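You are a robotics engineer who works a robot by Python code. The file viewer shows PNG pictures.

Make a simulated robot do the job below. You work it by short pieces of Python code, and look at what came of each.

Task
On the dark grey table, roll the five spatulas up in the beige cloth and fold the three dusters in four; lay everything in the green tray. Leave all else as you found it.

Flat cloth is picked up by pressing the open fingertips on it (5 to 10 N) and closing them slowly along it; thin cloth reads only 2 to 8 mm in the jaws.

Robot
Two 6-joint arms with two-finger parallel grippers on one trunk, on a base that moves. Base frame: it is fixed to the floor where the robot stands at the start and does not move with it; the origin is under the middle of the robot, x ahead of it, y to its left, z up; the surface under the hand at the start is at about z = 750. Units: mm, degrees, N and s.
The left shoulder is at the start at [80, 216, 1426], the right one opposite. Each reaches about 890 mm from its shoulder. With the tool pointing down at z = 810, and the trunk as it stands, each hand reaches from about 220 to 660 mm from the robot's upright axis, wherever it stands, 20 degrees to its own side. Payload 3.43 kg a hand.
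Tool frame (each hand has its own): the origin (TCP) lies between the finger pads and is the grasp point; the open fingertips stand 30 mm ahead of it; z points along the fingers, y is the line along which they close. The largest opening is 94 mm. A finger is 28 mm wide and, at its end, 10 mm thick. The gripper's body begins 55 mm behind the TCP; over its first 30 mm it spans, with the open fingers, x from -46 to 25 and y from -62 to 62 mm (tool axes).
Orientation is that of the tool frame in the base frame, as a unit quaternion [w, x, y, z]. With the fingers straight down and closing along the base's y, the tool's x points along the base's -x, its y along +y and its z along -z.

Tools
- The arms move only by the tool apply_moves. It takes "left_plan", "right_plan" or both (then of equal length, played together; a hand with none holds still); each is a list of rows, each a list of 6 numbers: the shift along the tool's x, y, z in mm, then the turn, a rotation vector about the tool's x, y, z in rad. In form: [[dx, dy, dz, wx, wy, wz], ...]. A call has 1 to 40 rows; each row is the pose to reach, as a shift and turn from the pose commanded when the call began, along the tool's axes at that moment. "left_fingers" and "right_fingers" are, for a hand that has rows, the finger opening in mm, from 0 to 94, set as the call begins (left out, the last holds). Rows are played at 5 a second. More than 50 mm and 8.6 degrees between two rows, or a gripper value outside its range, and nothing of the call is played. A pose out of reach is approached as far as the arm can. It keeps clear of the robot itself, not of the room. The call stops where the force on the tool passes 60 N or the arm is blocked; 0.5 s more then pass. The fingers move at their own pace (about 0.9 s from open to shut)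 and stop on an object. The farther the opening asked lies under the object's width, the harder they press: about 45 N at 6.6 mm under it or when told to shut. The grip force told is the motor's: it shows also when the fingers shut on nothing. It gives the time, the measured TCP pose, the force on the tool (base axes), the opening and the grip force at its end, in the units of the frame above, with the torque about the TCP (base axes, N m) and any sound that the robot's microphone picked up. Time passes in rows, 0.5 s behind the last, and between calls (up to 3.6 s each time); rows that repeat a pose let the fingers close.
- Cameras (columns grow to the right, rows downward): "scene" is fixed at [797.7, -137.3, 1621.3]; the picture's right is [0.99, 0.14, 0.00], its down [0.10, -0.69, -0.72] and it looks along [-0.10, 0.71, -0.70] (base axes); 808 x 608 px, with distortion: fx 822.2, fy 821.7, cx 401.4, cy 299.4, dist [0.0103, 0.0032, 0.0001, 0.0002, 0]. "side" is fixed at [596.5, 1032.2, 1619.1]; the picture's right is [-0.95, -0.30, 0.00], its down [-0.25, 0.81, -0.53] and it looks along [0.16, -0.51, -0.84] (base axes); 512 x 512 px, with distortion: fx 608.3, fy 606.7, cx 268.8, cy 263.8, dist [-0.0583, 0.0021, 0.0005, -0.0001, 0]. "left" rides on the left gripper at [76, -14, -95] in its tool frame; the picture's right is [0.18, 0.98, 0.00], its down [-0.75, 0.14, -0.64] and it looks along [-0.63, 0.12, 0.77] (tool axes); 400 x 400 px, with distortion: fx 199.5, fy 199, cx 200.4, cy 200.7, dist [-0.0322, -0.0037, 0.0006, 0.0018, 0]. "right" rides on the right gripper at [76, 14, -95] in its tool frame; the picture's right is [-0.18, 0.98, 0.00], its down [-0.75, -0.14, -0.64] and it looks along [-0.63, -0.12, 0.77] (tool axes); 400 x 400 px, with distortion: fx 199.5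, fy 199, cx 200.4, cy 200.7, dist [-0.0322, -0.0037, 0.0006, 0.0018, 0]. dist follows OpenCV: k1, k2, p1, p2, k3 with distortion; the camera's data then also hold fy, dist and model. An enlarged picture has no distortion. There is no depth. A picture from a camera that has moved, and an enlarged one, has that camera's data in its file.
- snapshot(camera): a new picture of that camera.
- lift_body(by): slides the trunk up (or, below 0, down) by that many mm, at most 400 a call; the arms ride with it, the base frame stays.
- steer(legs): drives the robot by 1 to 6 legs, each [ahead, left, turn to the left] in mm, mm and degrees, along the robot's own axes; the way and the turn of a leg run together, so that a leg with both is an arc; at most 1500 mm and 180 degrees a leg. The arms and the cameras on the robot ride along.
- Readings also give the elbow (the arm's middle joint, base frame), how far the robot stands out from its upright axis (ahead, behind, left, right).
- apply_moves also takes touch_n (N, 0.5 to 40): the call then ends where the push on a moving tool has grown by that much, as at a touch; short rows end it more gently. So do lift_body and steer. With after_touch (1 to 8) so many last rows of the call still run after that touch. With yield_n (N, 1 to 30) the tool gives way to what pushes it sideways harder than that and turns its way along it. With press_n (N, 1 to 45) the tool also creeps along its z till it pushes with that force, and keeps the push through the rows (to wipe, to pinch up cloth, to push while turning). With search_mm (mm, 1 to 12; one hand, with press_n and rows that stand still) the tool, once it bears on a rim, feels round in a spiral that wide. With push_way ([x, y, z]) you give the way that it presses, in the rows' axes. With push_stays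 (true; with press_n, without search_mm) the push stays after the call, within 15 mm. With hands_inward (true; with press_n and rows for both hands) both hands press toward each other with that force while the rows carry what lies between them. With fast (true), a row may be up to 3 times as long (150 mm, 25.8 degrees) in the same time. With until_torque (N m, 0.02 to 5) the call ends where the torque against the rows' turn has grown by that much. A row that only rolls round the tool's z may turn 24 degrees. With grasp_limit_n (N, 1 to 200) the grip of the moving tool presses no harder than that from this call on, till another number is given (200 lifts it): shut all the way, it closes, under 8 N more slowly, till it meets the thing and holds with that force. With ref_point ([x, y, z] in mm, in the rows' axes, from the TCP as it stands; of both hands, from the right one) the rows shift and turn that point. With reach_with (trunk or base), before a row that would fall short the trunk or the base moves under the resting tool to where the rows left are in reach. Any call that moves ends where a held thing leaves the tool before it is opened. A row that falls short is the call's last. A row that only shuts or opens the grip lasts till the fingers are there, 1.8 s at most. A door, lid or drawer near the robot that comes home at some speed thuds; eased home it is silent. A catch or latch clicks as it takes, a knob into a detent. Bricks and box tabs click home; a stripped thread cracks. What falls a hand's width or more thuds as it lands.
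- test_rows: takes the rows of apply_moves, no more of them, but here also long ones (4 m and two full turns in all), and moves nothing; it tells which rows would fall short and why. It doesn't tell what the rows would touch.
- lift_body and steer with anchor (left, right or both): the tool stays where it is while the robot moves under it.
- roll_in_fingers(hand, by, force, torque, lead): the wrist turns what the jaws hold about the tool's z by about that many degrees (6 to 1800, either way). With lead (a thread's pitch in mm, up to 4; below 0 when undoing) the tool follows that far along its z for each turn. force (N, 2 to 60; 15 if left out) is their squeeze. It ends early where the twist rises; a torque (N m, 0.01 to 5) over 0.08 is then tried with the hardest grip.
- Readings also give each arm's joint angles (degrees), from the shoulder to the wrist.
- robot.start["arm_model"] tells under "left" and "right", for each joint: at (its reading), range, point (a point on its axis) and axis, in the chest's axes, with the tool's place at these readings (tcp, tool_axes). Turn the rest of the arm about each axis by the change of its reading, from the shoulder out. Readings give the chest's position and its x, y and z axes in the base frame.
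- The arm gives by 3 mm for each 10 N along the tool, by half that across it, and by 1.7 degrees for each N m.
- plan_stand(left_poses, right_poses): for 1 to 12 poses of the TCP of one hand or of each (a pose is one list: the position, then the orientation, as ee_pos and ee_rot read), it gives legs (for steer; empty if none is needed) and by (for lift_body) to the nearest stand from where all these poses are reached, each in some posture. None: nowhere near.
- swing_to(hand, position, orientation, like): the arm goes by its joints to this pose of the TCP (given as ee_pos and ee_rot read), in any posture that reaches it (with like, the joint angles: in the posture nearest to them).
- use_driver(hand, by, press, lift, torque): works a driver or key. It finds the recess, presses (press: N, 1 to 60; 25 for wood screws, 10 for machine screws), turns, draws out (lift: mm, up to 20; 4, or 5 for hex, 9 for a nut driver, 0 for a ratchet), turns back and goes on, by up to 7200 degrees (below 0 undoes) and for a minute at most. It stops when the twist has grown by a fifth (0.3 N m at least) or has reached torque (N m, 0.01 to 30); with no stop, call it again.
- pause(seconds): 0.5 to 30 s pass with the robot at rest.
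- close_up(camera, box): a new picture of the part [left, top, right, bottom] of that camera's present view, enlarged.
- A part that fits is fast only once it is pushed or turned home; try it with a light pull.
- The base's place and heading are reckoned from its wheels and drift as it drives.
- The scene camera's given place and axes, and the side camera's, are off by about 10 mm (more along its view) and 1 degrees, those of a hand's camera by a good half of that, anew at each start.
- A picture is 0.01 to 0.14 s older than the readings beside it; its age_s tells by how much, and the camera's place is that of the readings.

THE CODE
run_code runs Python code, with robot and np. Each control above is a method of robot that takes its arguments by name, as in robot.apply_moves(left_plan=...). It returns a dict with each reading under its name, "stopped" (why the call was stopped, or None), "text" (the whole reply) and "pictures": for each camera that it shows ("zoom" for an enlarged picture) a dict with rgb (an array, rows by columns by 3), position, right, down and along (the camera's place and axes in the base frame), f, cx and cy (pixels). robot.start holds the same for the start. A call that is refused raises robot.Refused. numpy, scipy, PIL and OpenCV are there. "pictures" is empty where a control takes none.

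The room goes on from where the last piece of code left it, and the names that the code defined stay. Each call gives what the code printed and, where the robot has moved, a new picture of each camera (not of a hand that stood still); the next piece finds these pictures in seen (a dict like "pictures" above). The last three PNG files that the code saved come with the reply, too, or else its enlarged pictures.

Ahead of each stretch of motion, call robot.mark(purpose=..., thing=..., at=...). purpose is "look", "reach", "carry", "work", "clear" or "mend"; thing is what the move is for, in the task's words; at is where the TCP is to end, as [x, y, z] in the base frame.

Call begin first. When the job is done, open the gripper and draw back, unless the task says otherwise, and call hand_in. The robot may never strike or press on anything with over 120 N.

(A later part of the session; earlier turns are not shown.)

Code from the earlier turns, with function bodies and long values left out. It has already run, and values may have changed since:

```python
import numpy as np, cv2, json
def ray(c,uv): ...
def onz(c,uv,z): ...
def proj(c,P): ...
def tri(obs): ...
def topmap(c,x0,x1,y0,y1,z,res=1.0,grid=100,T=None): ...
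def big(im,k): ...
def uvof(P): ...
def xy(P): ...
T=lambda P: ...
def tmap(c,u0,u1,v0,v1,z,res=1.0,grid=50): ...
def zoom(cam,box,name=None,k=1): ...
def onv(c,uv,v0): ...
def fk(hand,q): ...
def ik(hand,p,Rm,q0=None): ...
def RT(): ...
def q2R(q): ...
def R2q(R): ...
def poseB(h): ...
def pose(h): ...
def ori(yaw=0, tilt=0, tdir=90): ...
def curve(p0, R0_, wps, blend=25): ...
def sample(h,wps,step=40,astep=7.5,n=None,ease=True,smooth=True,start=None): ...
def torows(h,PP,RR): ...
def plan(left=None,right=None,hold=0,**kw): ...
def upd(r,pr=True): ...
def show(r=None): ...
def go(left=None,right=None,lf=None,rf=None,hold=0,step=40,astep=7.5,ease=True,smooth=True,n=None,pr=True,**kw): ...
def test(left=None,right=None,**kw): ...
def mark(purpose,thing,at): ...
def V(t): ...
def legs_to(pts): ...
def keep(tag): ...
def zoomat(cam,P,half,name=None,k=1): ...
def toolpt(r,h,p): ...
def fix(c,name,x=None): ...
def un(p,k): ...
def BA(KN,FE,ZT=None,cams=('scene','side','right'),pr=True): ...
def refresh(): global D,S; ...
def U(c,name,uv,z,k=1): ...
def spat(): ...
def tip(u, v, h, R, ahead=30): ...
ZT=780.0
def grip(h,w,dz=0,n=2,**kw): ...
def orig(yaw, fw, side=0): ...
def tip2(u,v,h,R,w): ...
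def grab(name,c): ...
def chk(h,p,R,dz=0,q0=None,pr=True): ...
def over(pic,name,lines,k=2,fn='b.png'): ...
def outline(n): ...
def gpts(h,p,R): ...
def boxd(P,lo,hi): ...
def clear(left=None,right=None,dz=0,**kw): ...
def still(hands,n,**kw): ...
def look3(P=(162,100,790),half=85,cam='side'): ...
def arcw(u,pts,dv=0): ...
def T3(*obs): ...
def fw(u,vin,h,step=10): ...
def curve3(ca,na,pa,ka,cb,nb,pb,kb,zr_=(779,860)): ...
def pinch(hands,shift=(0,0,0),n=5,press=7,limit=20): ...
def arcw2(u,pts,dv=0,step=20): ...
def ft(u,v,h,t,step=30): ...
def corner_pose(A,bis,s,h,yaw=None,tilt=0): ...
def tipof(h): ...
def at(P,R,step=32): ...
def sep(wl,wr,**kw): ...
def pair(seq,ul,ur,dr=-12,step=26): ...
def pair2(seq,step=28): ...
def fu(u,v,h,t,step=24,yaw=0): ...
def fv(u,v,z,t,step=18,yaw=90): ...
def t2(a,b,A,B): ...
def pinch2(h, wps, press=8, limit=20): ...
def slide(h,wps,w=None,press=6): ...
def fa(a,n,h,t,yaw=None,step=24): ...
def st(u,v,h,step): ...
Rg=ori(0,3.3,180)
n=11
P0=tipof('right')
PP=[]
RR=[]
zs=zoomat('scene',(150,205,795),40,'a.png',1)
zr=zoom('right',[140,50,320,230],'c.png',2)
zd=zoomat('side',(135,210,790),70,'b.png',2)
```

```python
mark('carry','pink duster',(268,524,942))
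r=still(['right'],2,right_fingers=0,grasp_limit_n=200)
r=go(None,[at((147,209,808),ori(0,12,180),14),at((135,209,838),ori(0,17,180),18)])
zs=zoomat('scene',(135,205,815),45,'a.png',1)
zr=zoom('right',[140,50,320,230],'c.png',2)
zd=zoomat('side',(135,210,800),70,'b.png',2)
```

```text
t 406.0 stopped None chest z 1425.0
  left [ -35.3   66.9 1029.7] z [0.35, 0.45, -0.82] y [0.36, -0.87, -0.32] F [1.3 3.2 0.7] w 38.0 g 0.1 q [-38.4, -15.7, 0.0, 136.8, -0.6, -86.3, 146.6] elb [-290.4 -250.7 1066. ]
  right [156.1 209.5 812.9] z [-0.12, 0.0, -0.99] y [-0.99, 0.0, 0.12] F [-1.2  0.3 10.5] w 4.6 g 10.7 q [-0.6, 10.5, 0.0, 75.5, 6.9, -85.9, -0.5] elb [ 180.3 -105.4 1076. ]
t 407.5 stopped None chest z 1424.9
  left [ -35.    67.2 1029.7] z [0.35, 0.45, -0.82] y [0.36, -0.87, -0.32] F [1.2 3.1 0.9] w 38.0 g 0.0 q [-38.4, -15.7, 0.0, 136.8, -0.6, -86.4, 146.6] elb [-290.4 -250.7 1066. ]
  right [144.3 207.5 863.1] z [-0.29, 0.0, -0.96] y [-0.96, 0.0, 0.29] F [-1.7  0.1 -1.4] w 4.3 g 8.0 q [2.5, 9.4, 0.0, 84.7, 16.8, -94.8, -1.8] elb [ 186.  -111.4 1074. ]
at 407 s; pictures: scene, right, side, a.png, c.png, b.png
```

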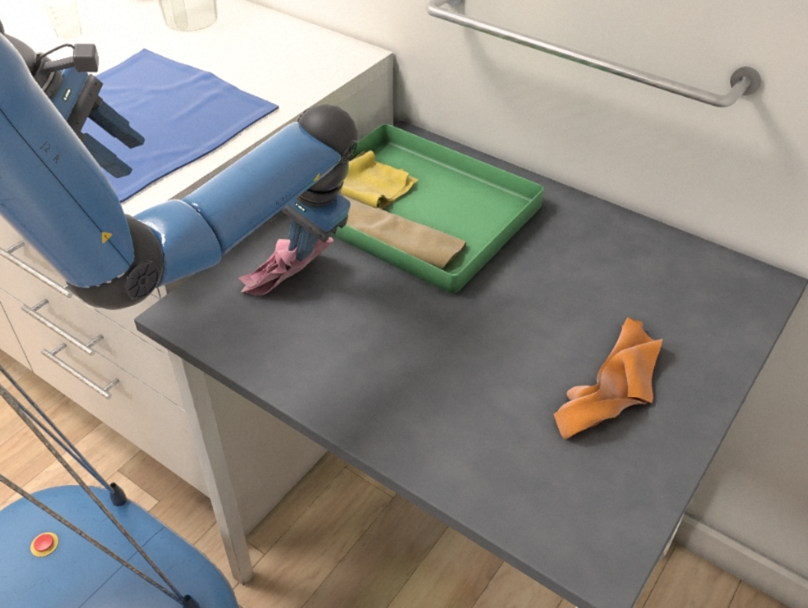

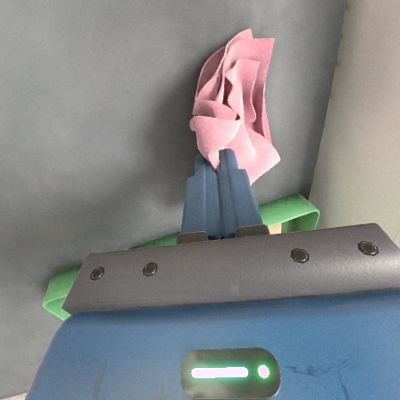

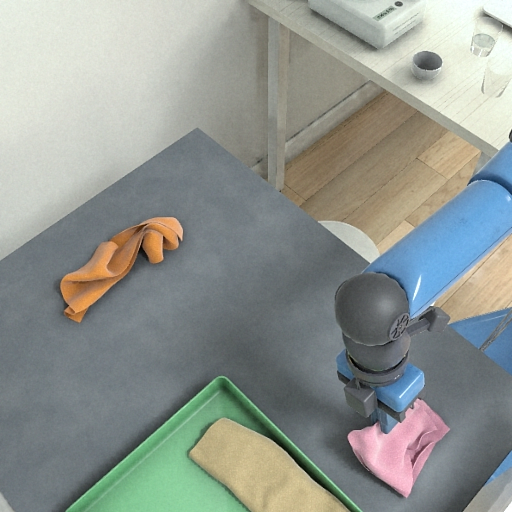

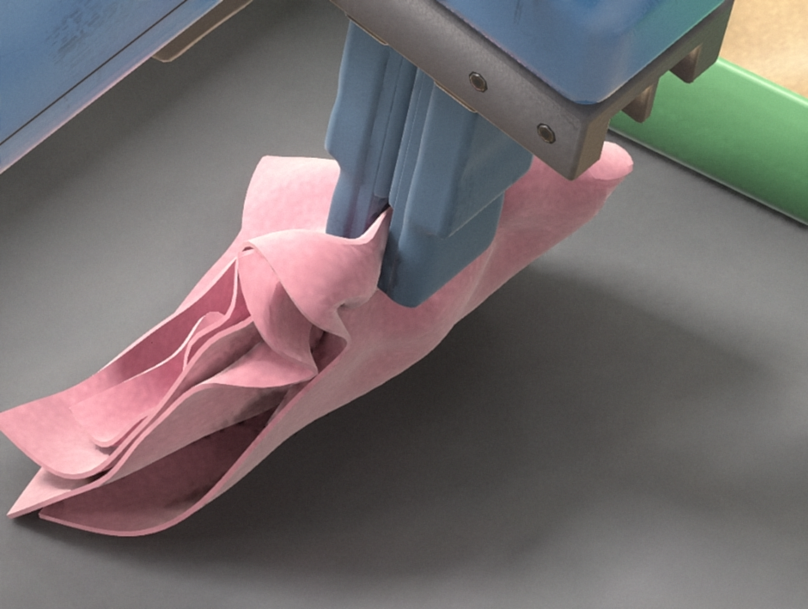

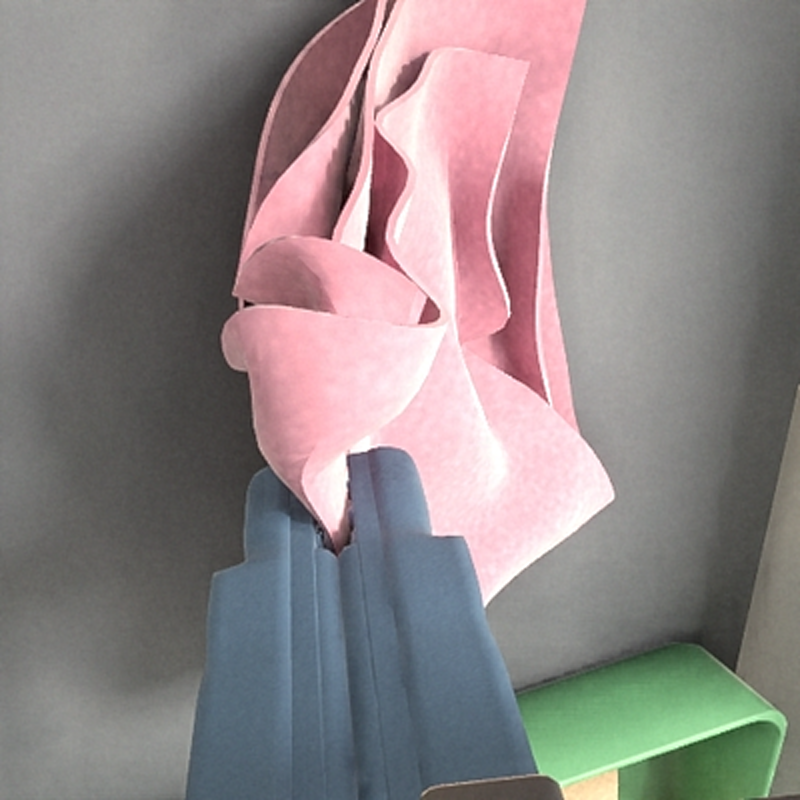

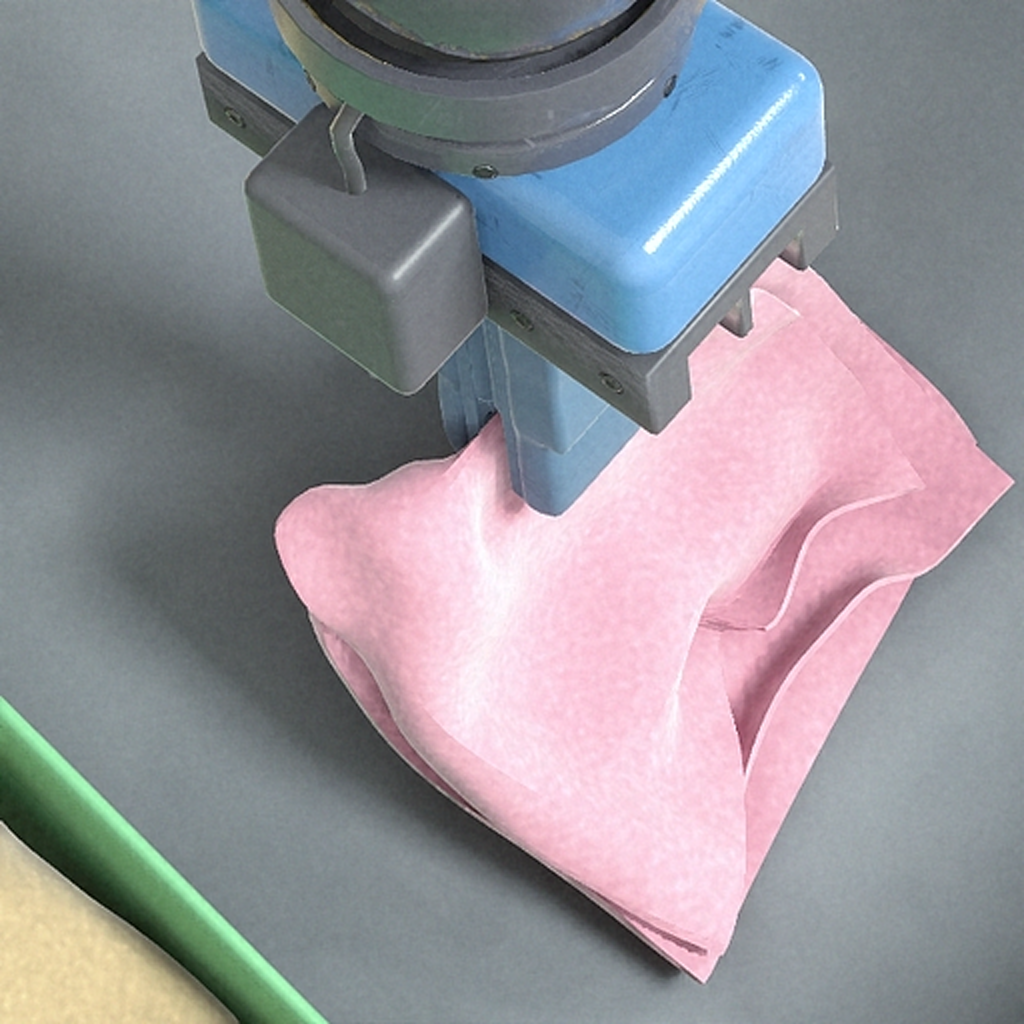

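```python
r=still(['right'],3,right_fingers=0,grasp_limit_n=200)
print(r['text'][:200]);print([k for k in r.keys()])
zs=zoomat('scene',(135,195,822),28,'a.png',1)
zr=zoom('right',[170,100,270,200],'c.png',2)
```

```text
t 408.2 stopped None chest z 1424.9
  left [ -34.9   67.3 1029.6] z [0.35, 0.45, -0.82] y [0.36, -0.87, -0.32] F [1.2 3.1 0.9] w 38.0 g 0.1 q [-38.4, -15.7, 0.0, 136.8, -0.6, -86.3, 146.6] elb [-290.4 -250.7 1066. ]
  right [144.2 207.7 862.9] z [-0.29, 0.0, -0.96] y [-0.96, 0.0, 0.29] F [-1.7 -0.  -1.4] w 4.3 g 8.0 q [2.5, 9.5, 0.0, 84.6, 16.8, -94.8, -1.8] elb [ 186.  -111.4 1074. ]
time_s: 408.2
left_ee_pos: [315.9, 691.6, 1029.6]
left_ee_rot: [-0.142, 0.95, -0.096, 0.262]
left_wrist_force: [2.5, 2.1, 0.9]
left_mean force: [2.49, 2.16, 0.92]
left_moment: [-0.45, 0.25, -0.02]
lef
['stopped', 'text', 'time_s', 'left_ee_pos', 'left_ee_rot', 'left_wrist_force', 'left_mean force', 'left_moment', 'left_grip_width', 'left_grasp_force', 'left_joint angles', 'left_elbow', 'right_ee_pos', 'right_ee_rot', 'right_wrist_force', 'right_mean force', 'right_moment', 'right_grip_width', 'right_grasp_force', 'right_joint angles', 'right_elbow', "right joints allow a turn about the tool's z of", 'trunk travel left (down, up)', 'robot x, y, heading', 'stands out', 'chest position', 'chest axes', 'pictures']
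at 408 s; pictures: scene, side, a.png, c.png
```

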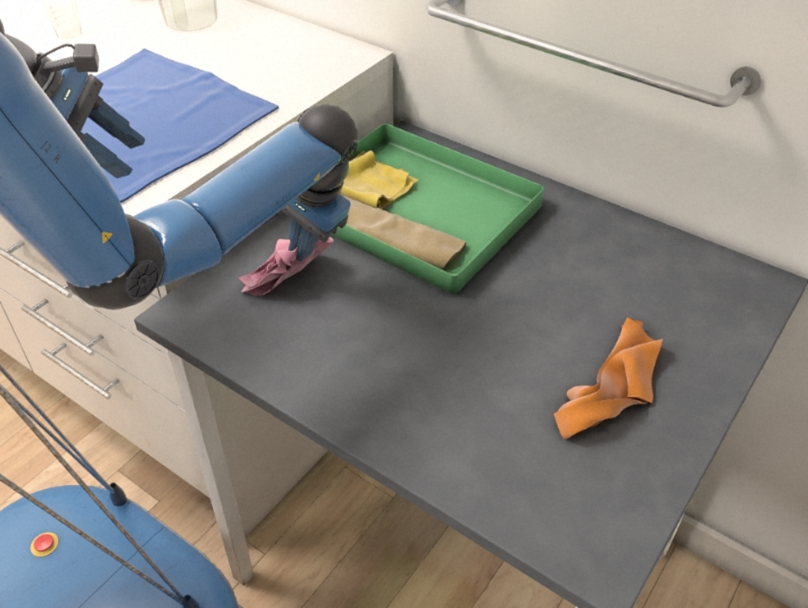

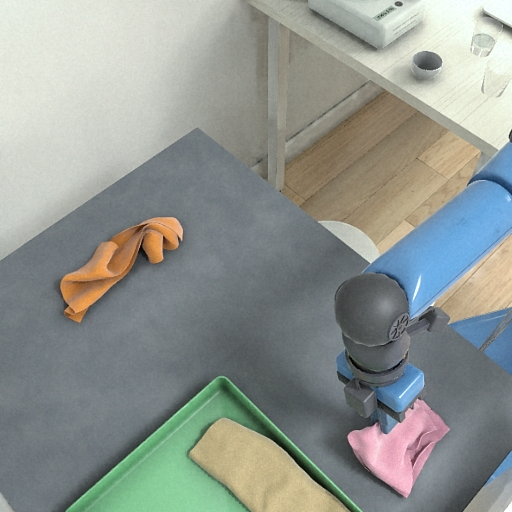

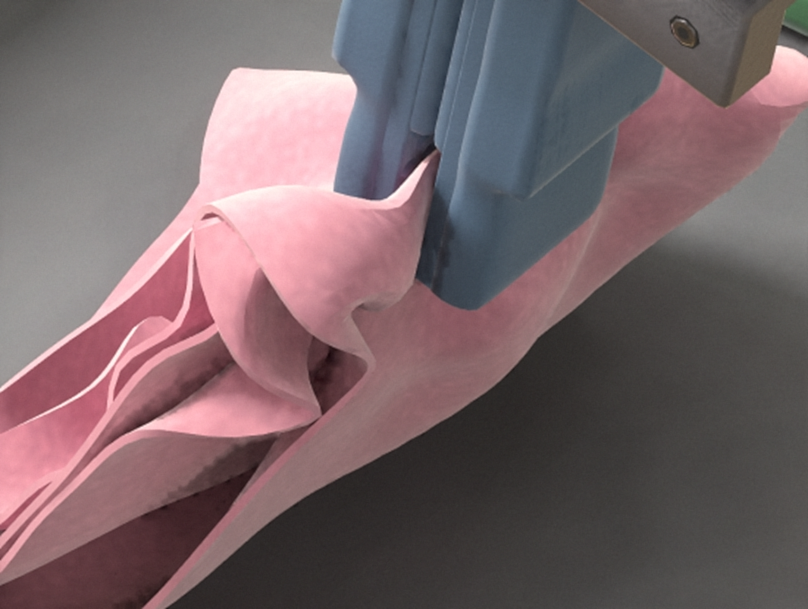

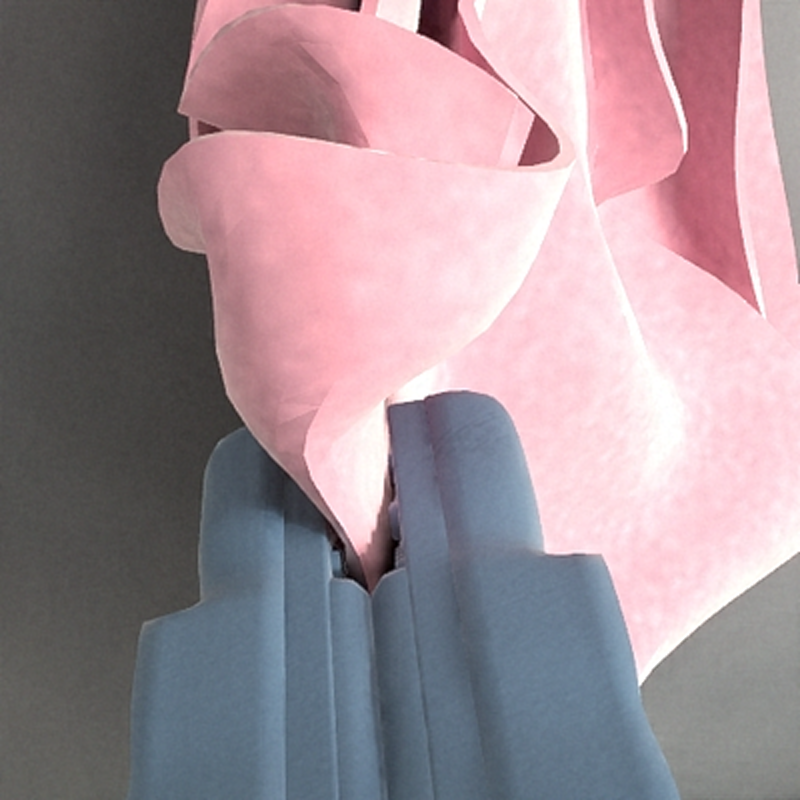

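```python
r=go(None,[at((128,209,856),ori(0,20,180),7)],rf=0,grasp_limit_n=200)
zs=zoomat('scene',(120,200,825),45,'a.png',1)
zr=zoom('right',[140,30,320,210],'c.png',2)
```

```text
t 409.5 stopped None chest z 1424.9
  left [ -34.8   67.4 1029.6] z [0.35, 0.45, -0.82] y [0.36, -0.87, -0.32] F [1.1 3.  0.9] w 38.0 g 0.2 q [-38.4, -15.7, 0.0, 136.8, -0.6, -86.3, 146.6] elb [-290.4 -250.7 1066. ]
  right [138.2 209.5 884. ] z [-0.34, -0.0, -0.94] y [-0.94, 0.0, 0.34] F [-2.4 -0.2 -0.5] w 4.3 g 8.0 q [3.0, 9.8, 0.0, 87.3, 19.9, -98.1, -1.0] elb [ 186.8 -108.7 1074. ]
at 410 s; pictures: scene, right, side, a.png, c.png
```

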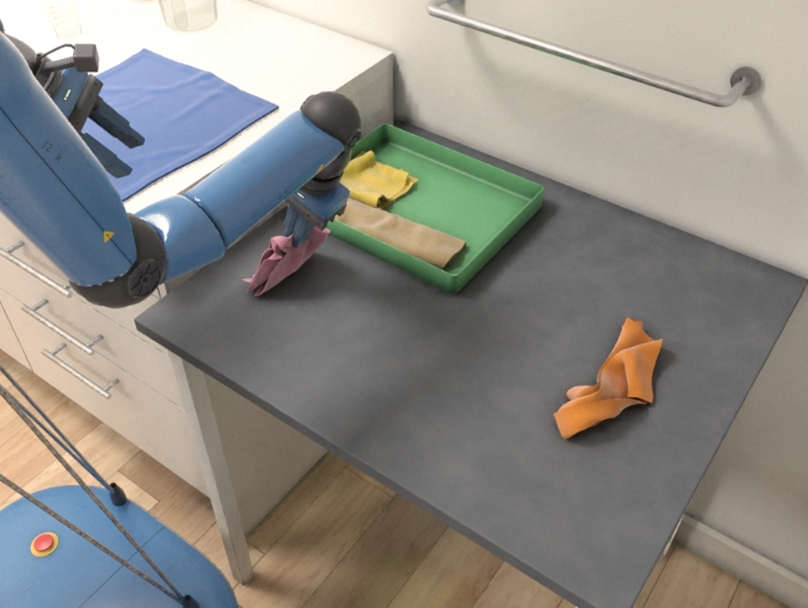

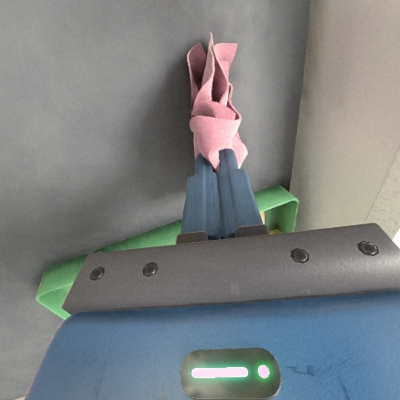

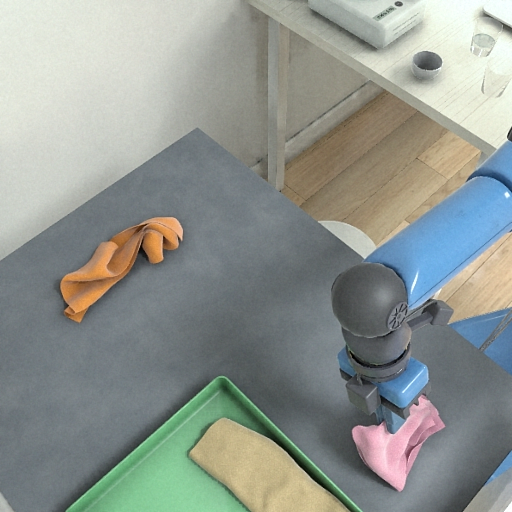

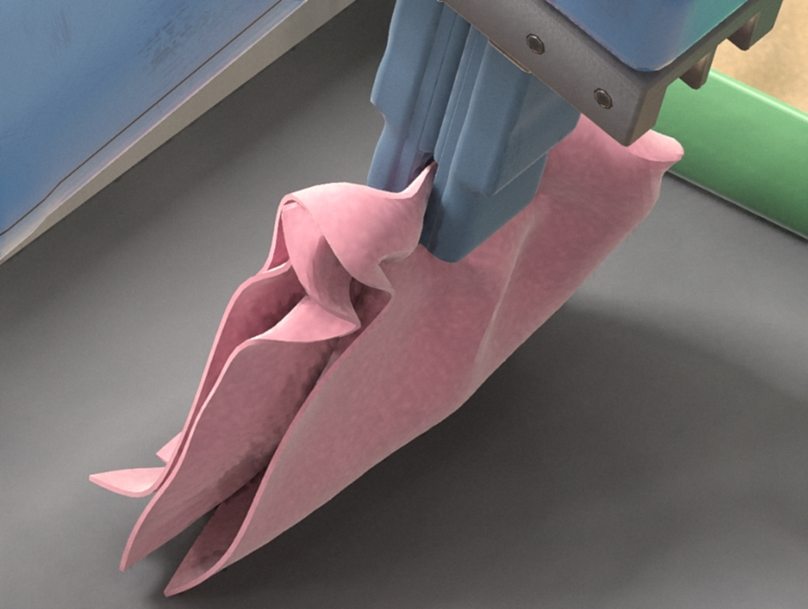

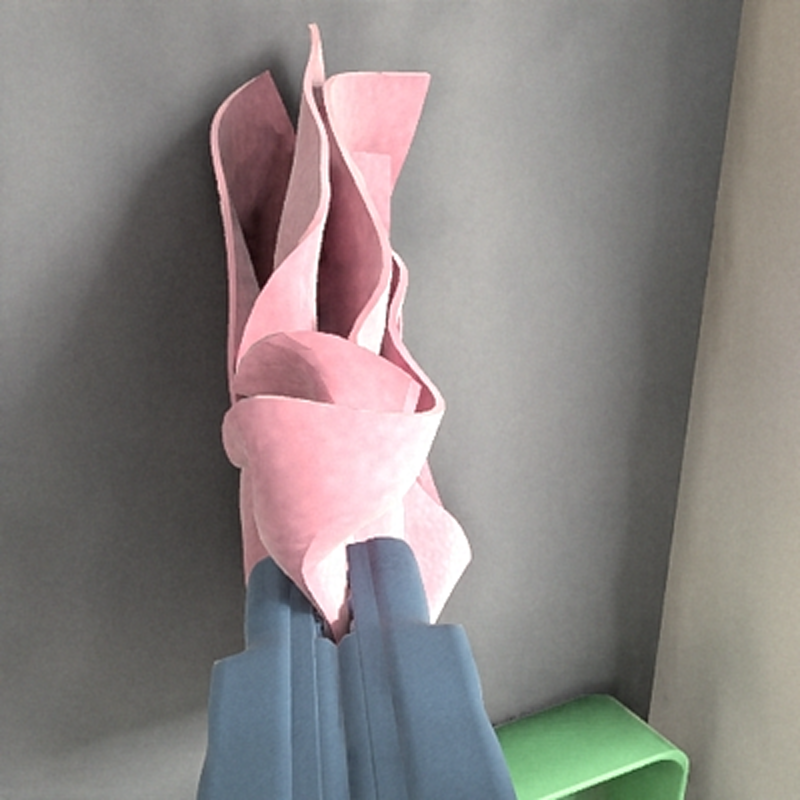

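```python
r=go(None,[at((124,209,888),ori(0,21,180),11)],rf=0,grasp_limit_n=44)
zs=zoomat('scene',(115,200,840),50,'a.png',1)
zr=zoom('right',[140,30,320,210],'c.png',2)
```

```text
t 410.8 stopped None chest z 1424.9
  left [ -34.9   67.5 1029.5] z [0.35, 0.45, -0.82] y [0.36, -0.87, -0.32] F [1.2 3.1 1. ] w 38.0 g 0.1 q [-38.4, -15.7, 0.0, 136.8, -0.6, -86.3, 146.6] elb [-290.4 -250.7 1066. ]
  right [134.9 208.9 916. ] z [-0.35, -0.01, -0.94] y [-0.94, -0.01, 0.35] F [-1.7 -0.3  0.8] w 4.3 g 8.0 q [3.1, 10.1, 0.0, 92.4, 21.4, -103.4, 0.7] elb [ 187.1 -107.3 1075. ]
at 411 s; pictures: scene, right, side, a.png, c.png
```

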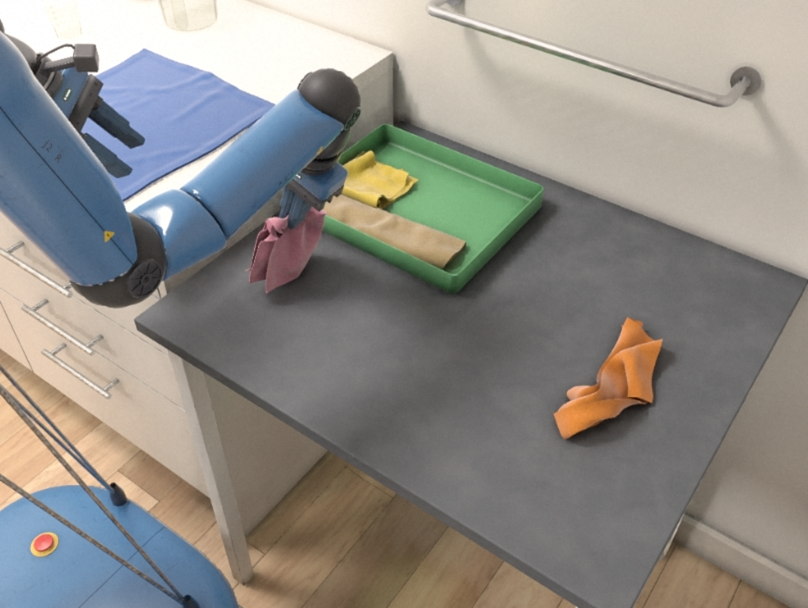

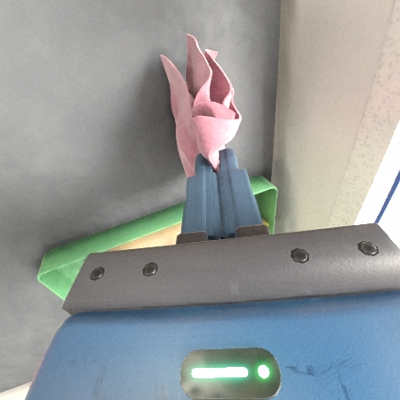

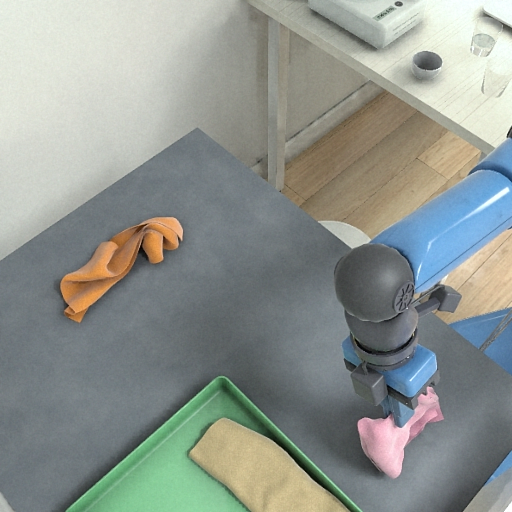

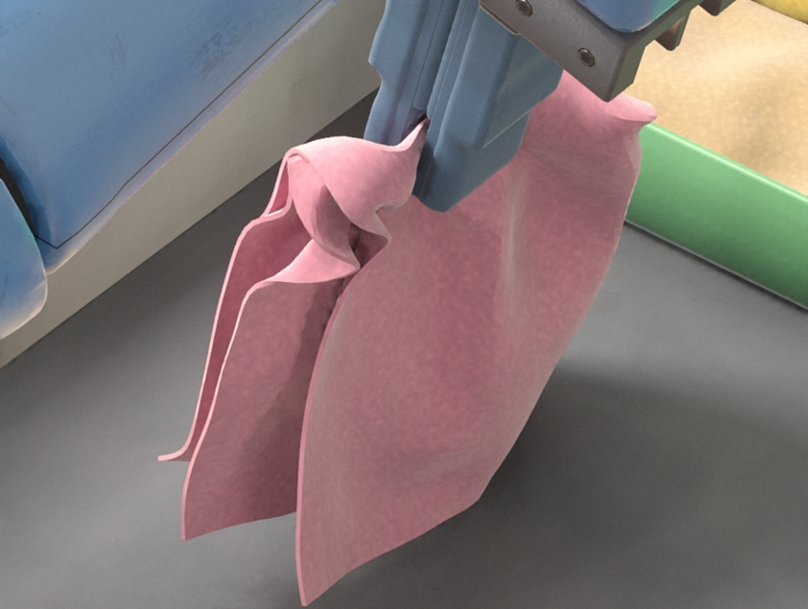

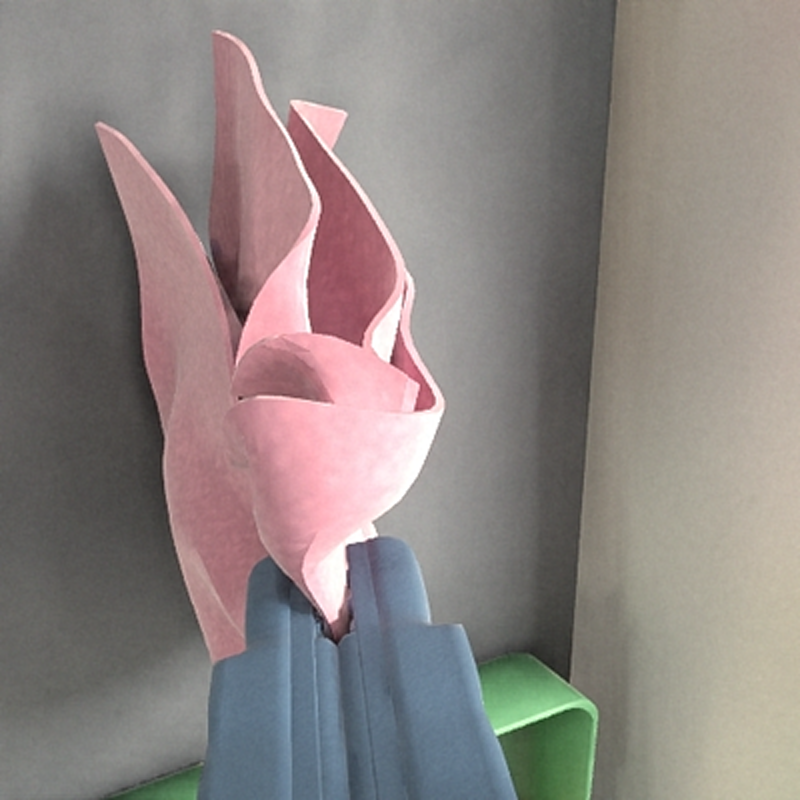

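```python
print(T3((zs,'scene',(183,538),1),(zr,'right',(217,32),2)),T3((zs,'scene',(303,605),1),(zr,'right',(98,124),2)),T3((zs,'scene',(159,458),1),(zr,'right',(345,112),2)))
uc=268
wr=[at((124,222,935),ori(-14,25,160),24),at((150,285,960),ori(-42,32,130),30),at((200,380,960),ori(-68,39,108),32),at((252,475,945),ori(-86,44,94),32),fv(uc,530,915,46,24,-90)]
c_=clear(None,wr)
t_=robot.test_rows(**plan(None,wr))['text'];print(t_[:400])
```

```text
(array([104.3, 129.7, 811.3]), [0.3, 0.3]) (array([127.8, 140.2, 794.6]), [1.5, 1.5]) (array([ 81.8, 145.5, 813.3]), [0.2, 0.2])
{'right ik': 0, 'right j6': -104, 'right j7': 74, 'right table': 145, 'right bar': 55, 'arms': 139}
every row is in reach
at 412 s; pictures: scene, side
```

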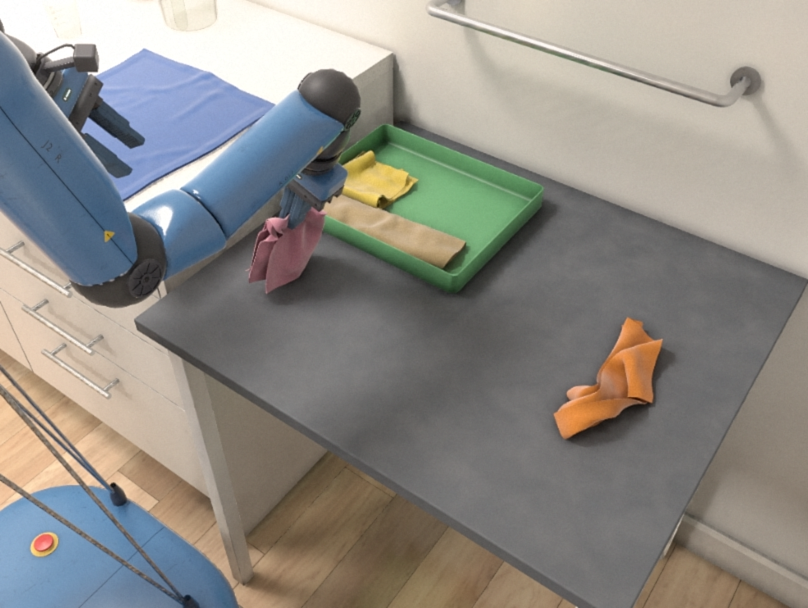

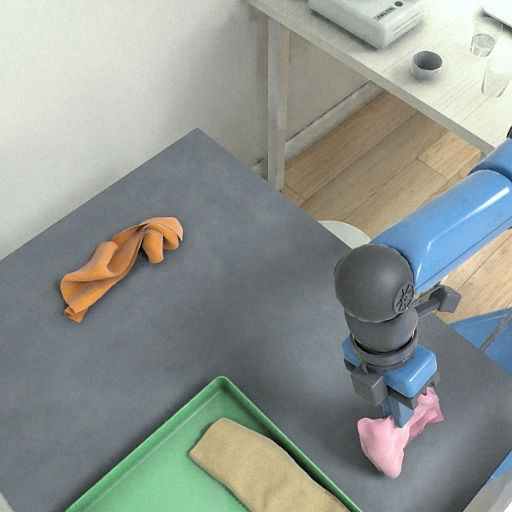

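```python
mark('carry','pink duster',wr[-1][0])
r=go(None,wr)
print(tipof('right'))
zs=zoomat('scene',(270,520,850),60,'a.png',1)
zr=zoom('right',[60,30,280,250],'c.png',2)
```

```text
t 415.4 stopped None chest z 1424.9
  left [ -34.9   67.3 1029.5] z [0.35, 0.45, -0.82] y [0.36, -0.87, -0.32] F [1.2 3.1 0.9] w 38.0 g 0.0 q [-38.4, -15.7, 0.0, 136.8, -0.6, -86.3, 146.6] elb [-290.4 -250.7 1066. ]
  right [269.5 507.6 935.7] z [-0.0, 0.72, -0.69] y [0.01, 0.69, 0.72] F [-1.1  1.4  1.4] w 4.0 g 8.1 q [8.3, 42.5, 0.0, 34.9, 12.5, -32.3, 73.5] elb [ 222.7   61.2 1183. ]
[269.4 529.3 914.9]
at 416 s; pictures: scene, right, side, a.png, c.png
```

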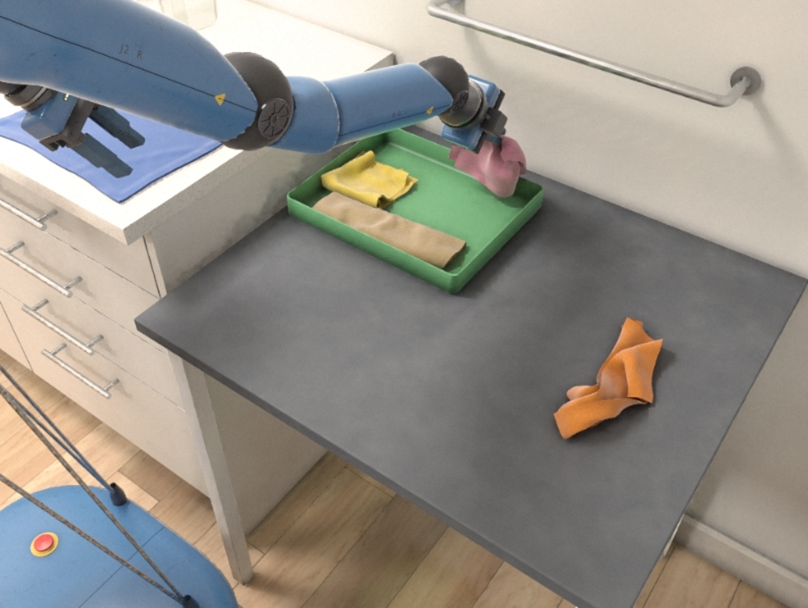

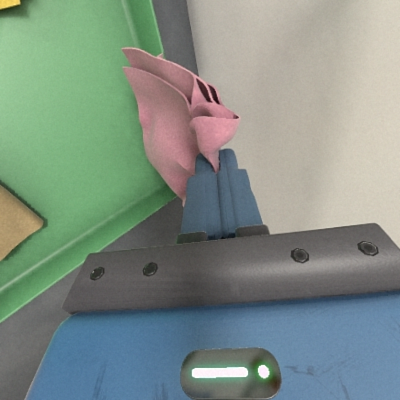

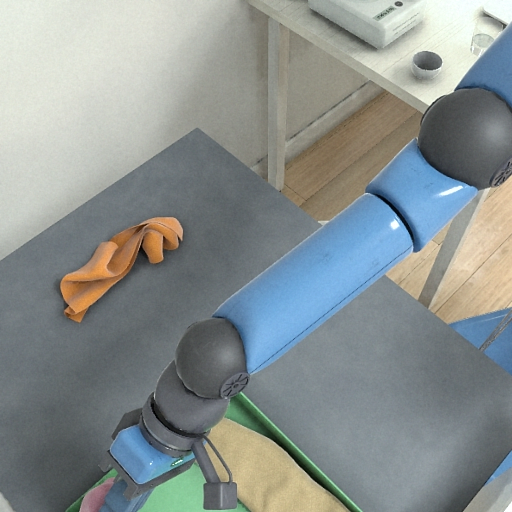

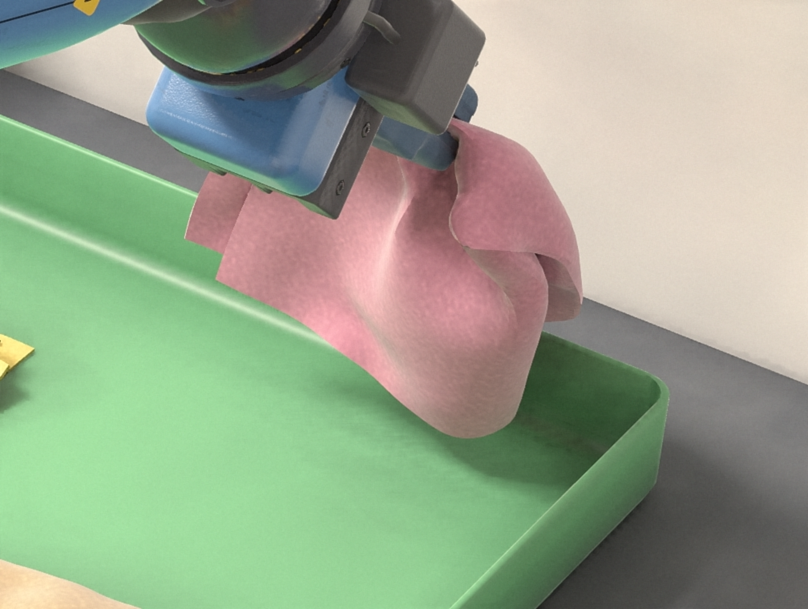

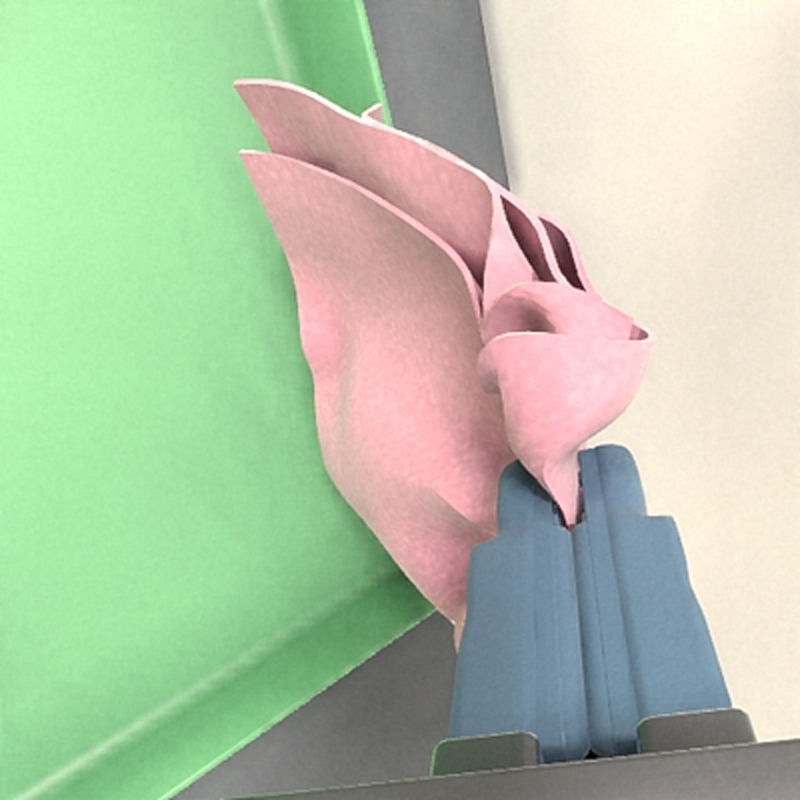

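```python
print(T3((zs,'scene',(217,279),1),(zr,'right',(240,152),2)),T3((zs,'scene',(186,239),1),(zr,'right',(235,82),2)))
curve3(zs,'scene',[(217,279),(260,300),(310,328),(360,367),(410,410),(445,433),(470,437),(500,430),(516,412)],1,zr,'right',[(240,152),(265,205),(297,280),(300,335),(315,385),(320,450),(345,497),(400,565),(450,615)],2,zr_=(783,880))
for z_ in (800,820,840): print(U(zs,'scene',[(470,437),(582,305),(547,290)],z_).round())
```

```text
(array([198.3, 525.7, 828.7]), [1.4, 1.4]) (array([187.1, 523.8, 840.9]), [1.6, 1.6])
(217, 279) [197.9 523.8 829. ] 7.7
(260, 300) [209.8 531.9 821. ] 0.3
(310, 328) [226.7 536.6 814.2] 0.2
(360, 367) [247.8 534.  809.2] 0.2
(410, 410) [266.9 535.3 799.5] 0.2
(445, 433) [282.  532.3 798.8] 0.2
(470, 437) [291.1 532.2 801.2] 0.2
(500, 430) [301.3 532.3 808.5] 0.3
(516, 412) [306.8 531.1 818.7] 0.2
[[290. 534. 800.]
 [284. 618. 800.]
 [270. 619. 800.]]
[[302. 510. 820.]
 [296. 593. 820.]
 [282. 593. 820.]]
[[314. 486. 840.]
 [308. 567. 840.]
 [295. 567. 840.]]
at 416 s; pictures: none, as the robot has not moved
```

```python
wr=[fv(269,v_,z_,t_,18,-90) for v_,z_,t_ in [(526,897,46),(505,868,44),(477,838,41),(452,813,40),(440,804,42),(433,803,44)]]
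t_=robot.test_rows(**plan(None,wr))['text'];print(t_[:400])
if 'every row' in t_:
    mark('carry','pink duster',wr[-1][0])
    r=go(None,wr)
    print(tipof('right'))
    zs=zoomat('scene',(265,470,800),50,'a.png',1)
    zr=zoom('right',[100,30,320,250],'c.png',2)
    zd=zoom('side',[60,392,180,512],'b.png',2)
```

```text
every row is in reach
t 418.4 stopped None chest z 1424.9
  left [ -34.9   67.  1029.7] z [0.35, 0.45, -0.82] y [0.36, -0.87, -0.32] F [1.2 3.  1. ] w 38.0 g 0.0 q [-38.4, -15.7, 0.0, 136.8, -0.6, -86.3, 146.6] elb [-290.4 -250.7 1066. ]
  right [268.3 411.2 824.8] z [-0.0, 0.7, -0.72] y [0.0, 0.72, 0.7] F [-1.4  2.4  0.4] w 4.0 g 8.2 q [9.8, 27.8, 0.0, 41.0, 16.9, -26.0, 67.2] elb [ 217.3   -9.3 1122. ]
[268.3 432.1 803.3]
at 419 s; pictures: scene, right, side, a.png, c.png, b.png
```

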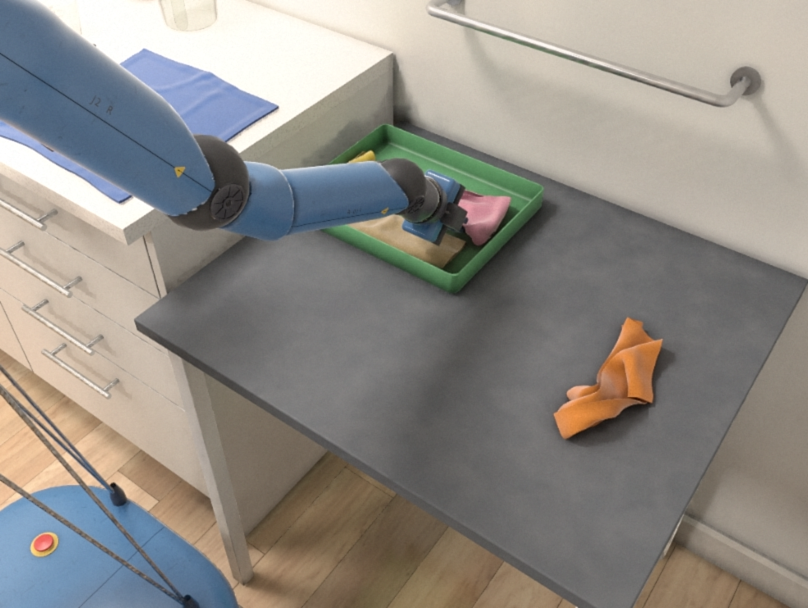

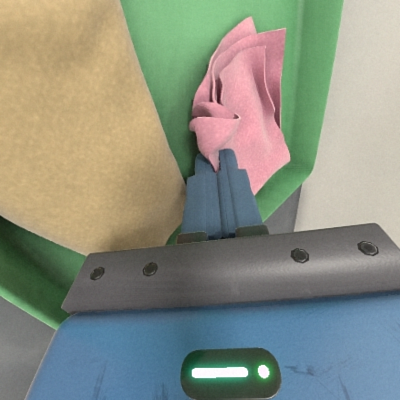

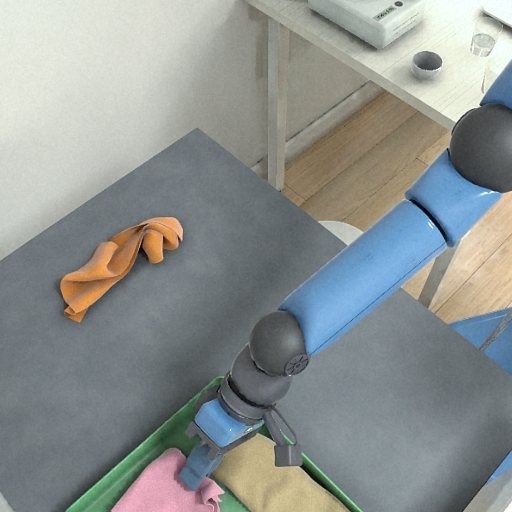

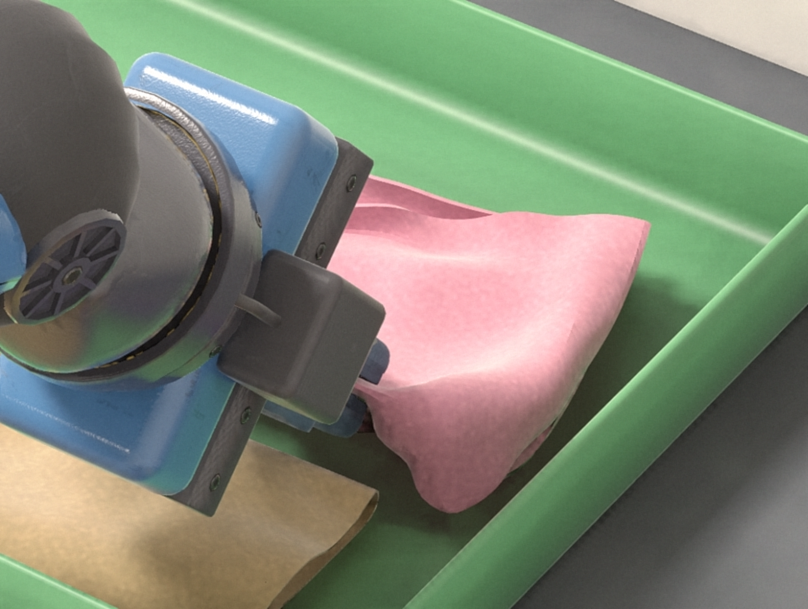

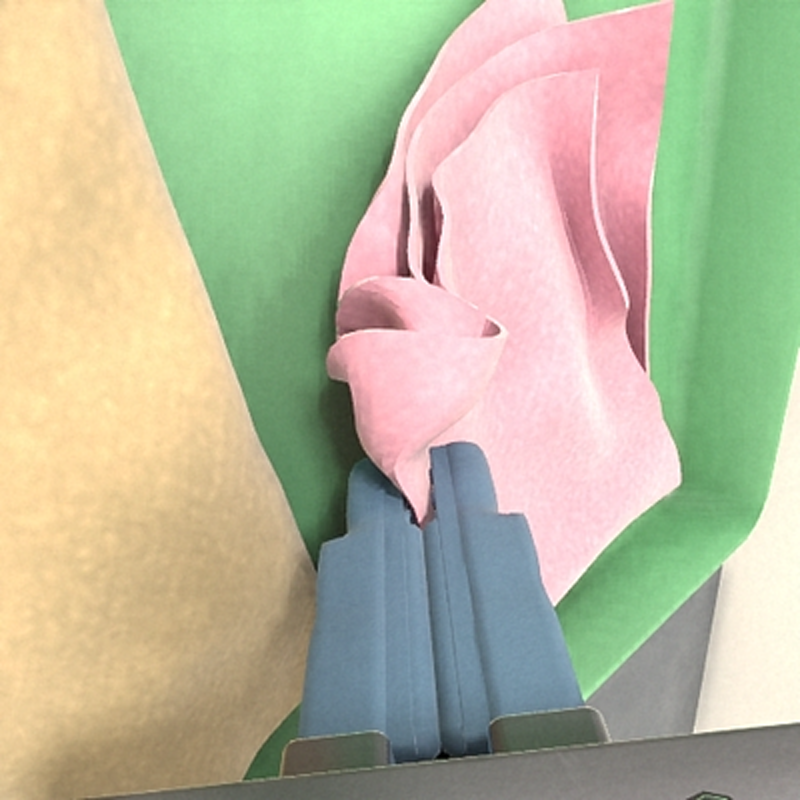

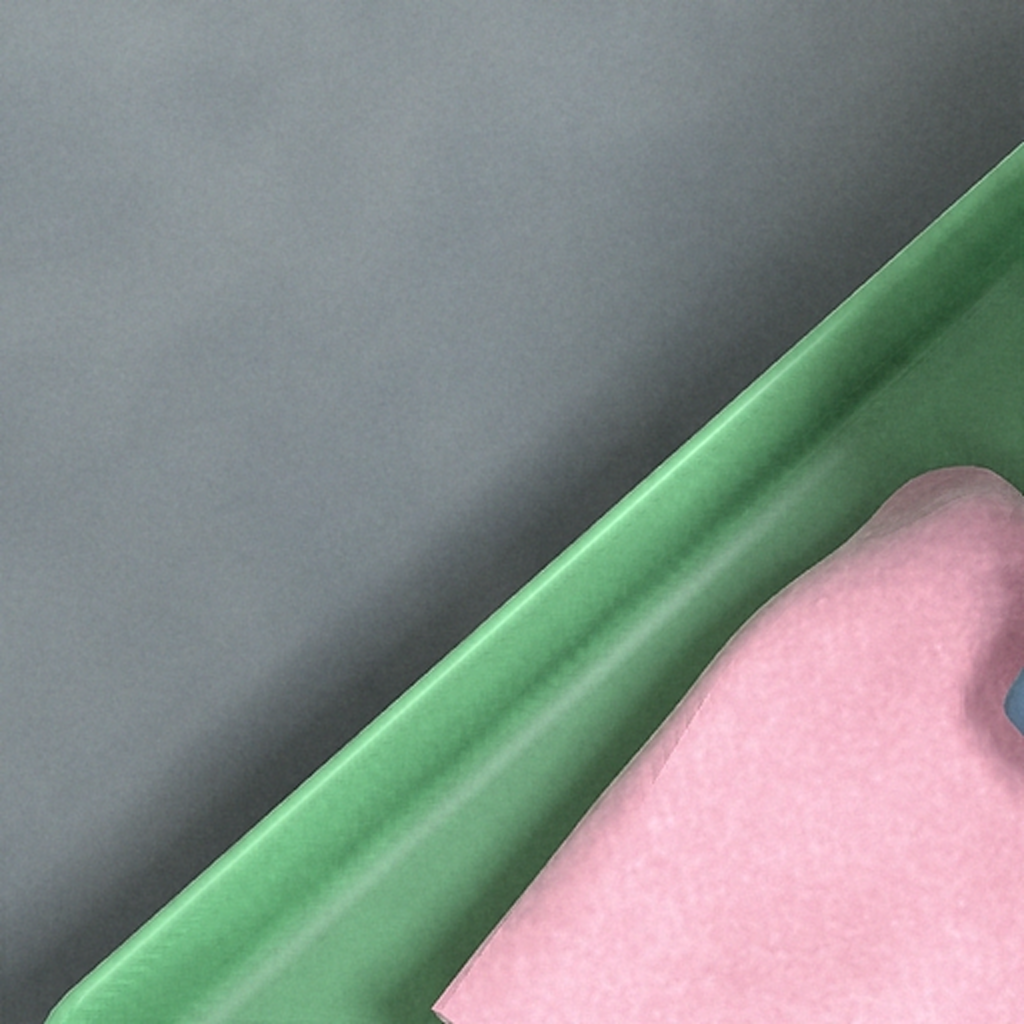

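```python
so=zoomat('scene',(610,285,795),70,'a.png',1)
do=zoomat('side',(610,285,795),72,'b.png',2)
```

```text
at 419 s; pictures: a.png, b.png
```

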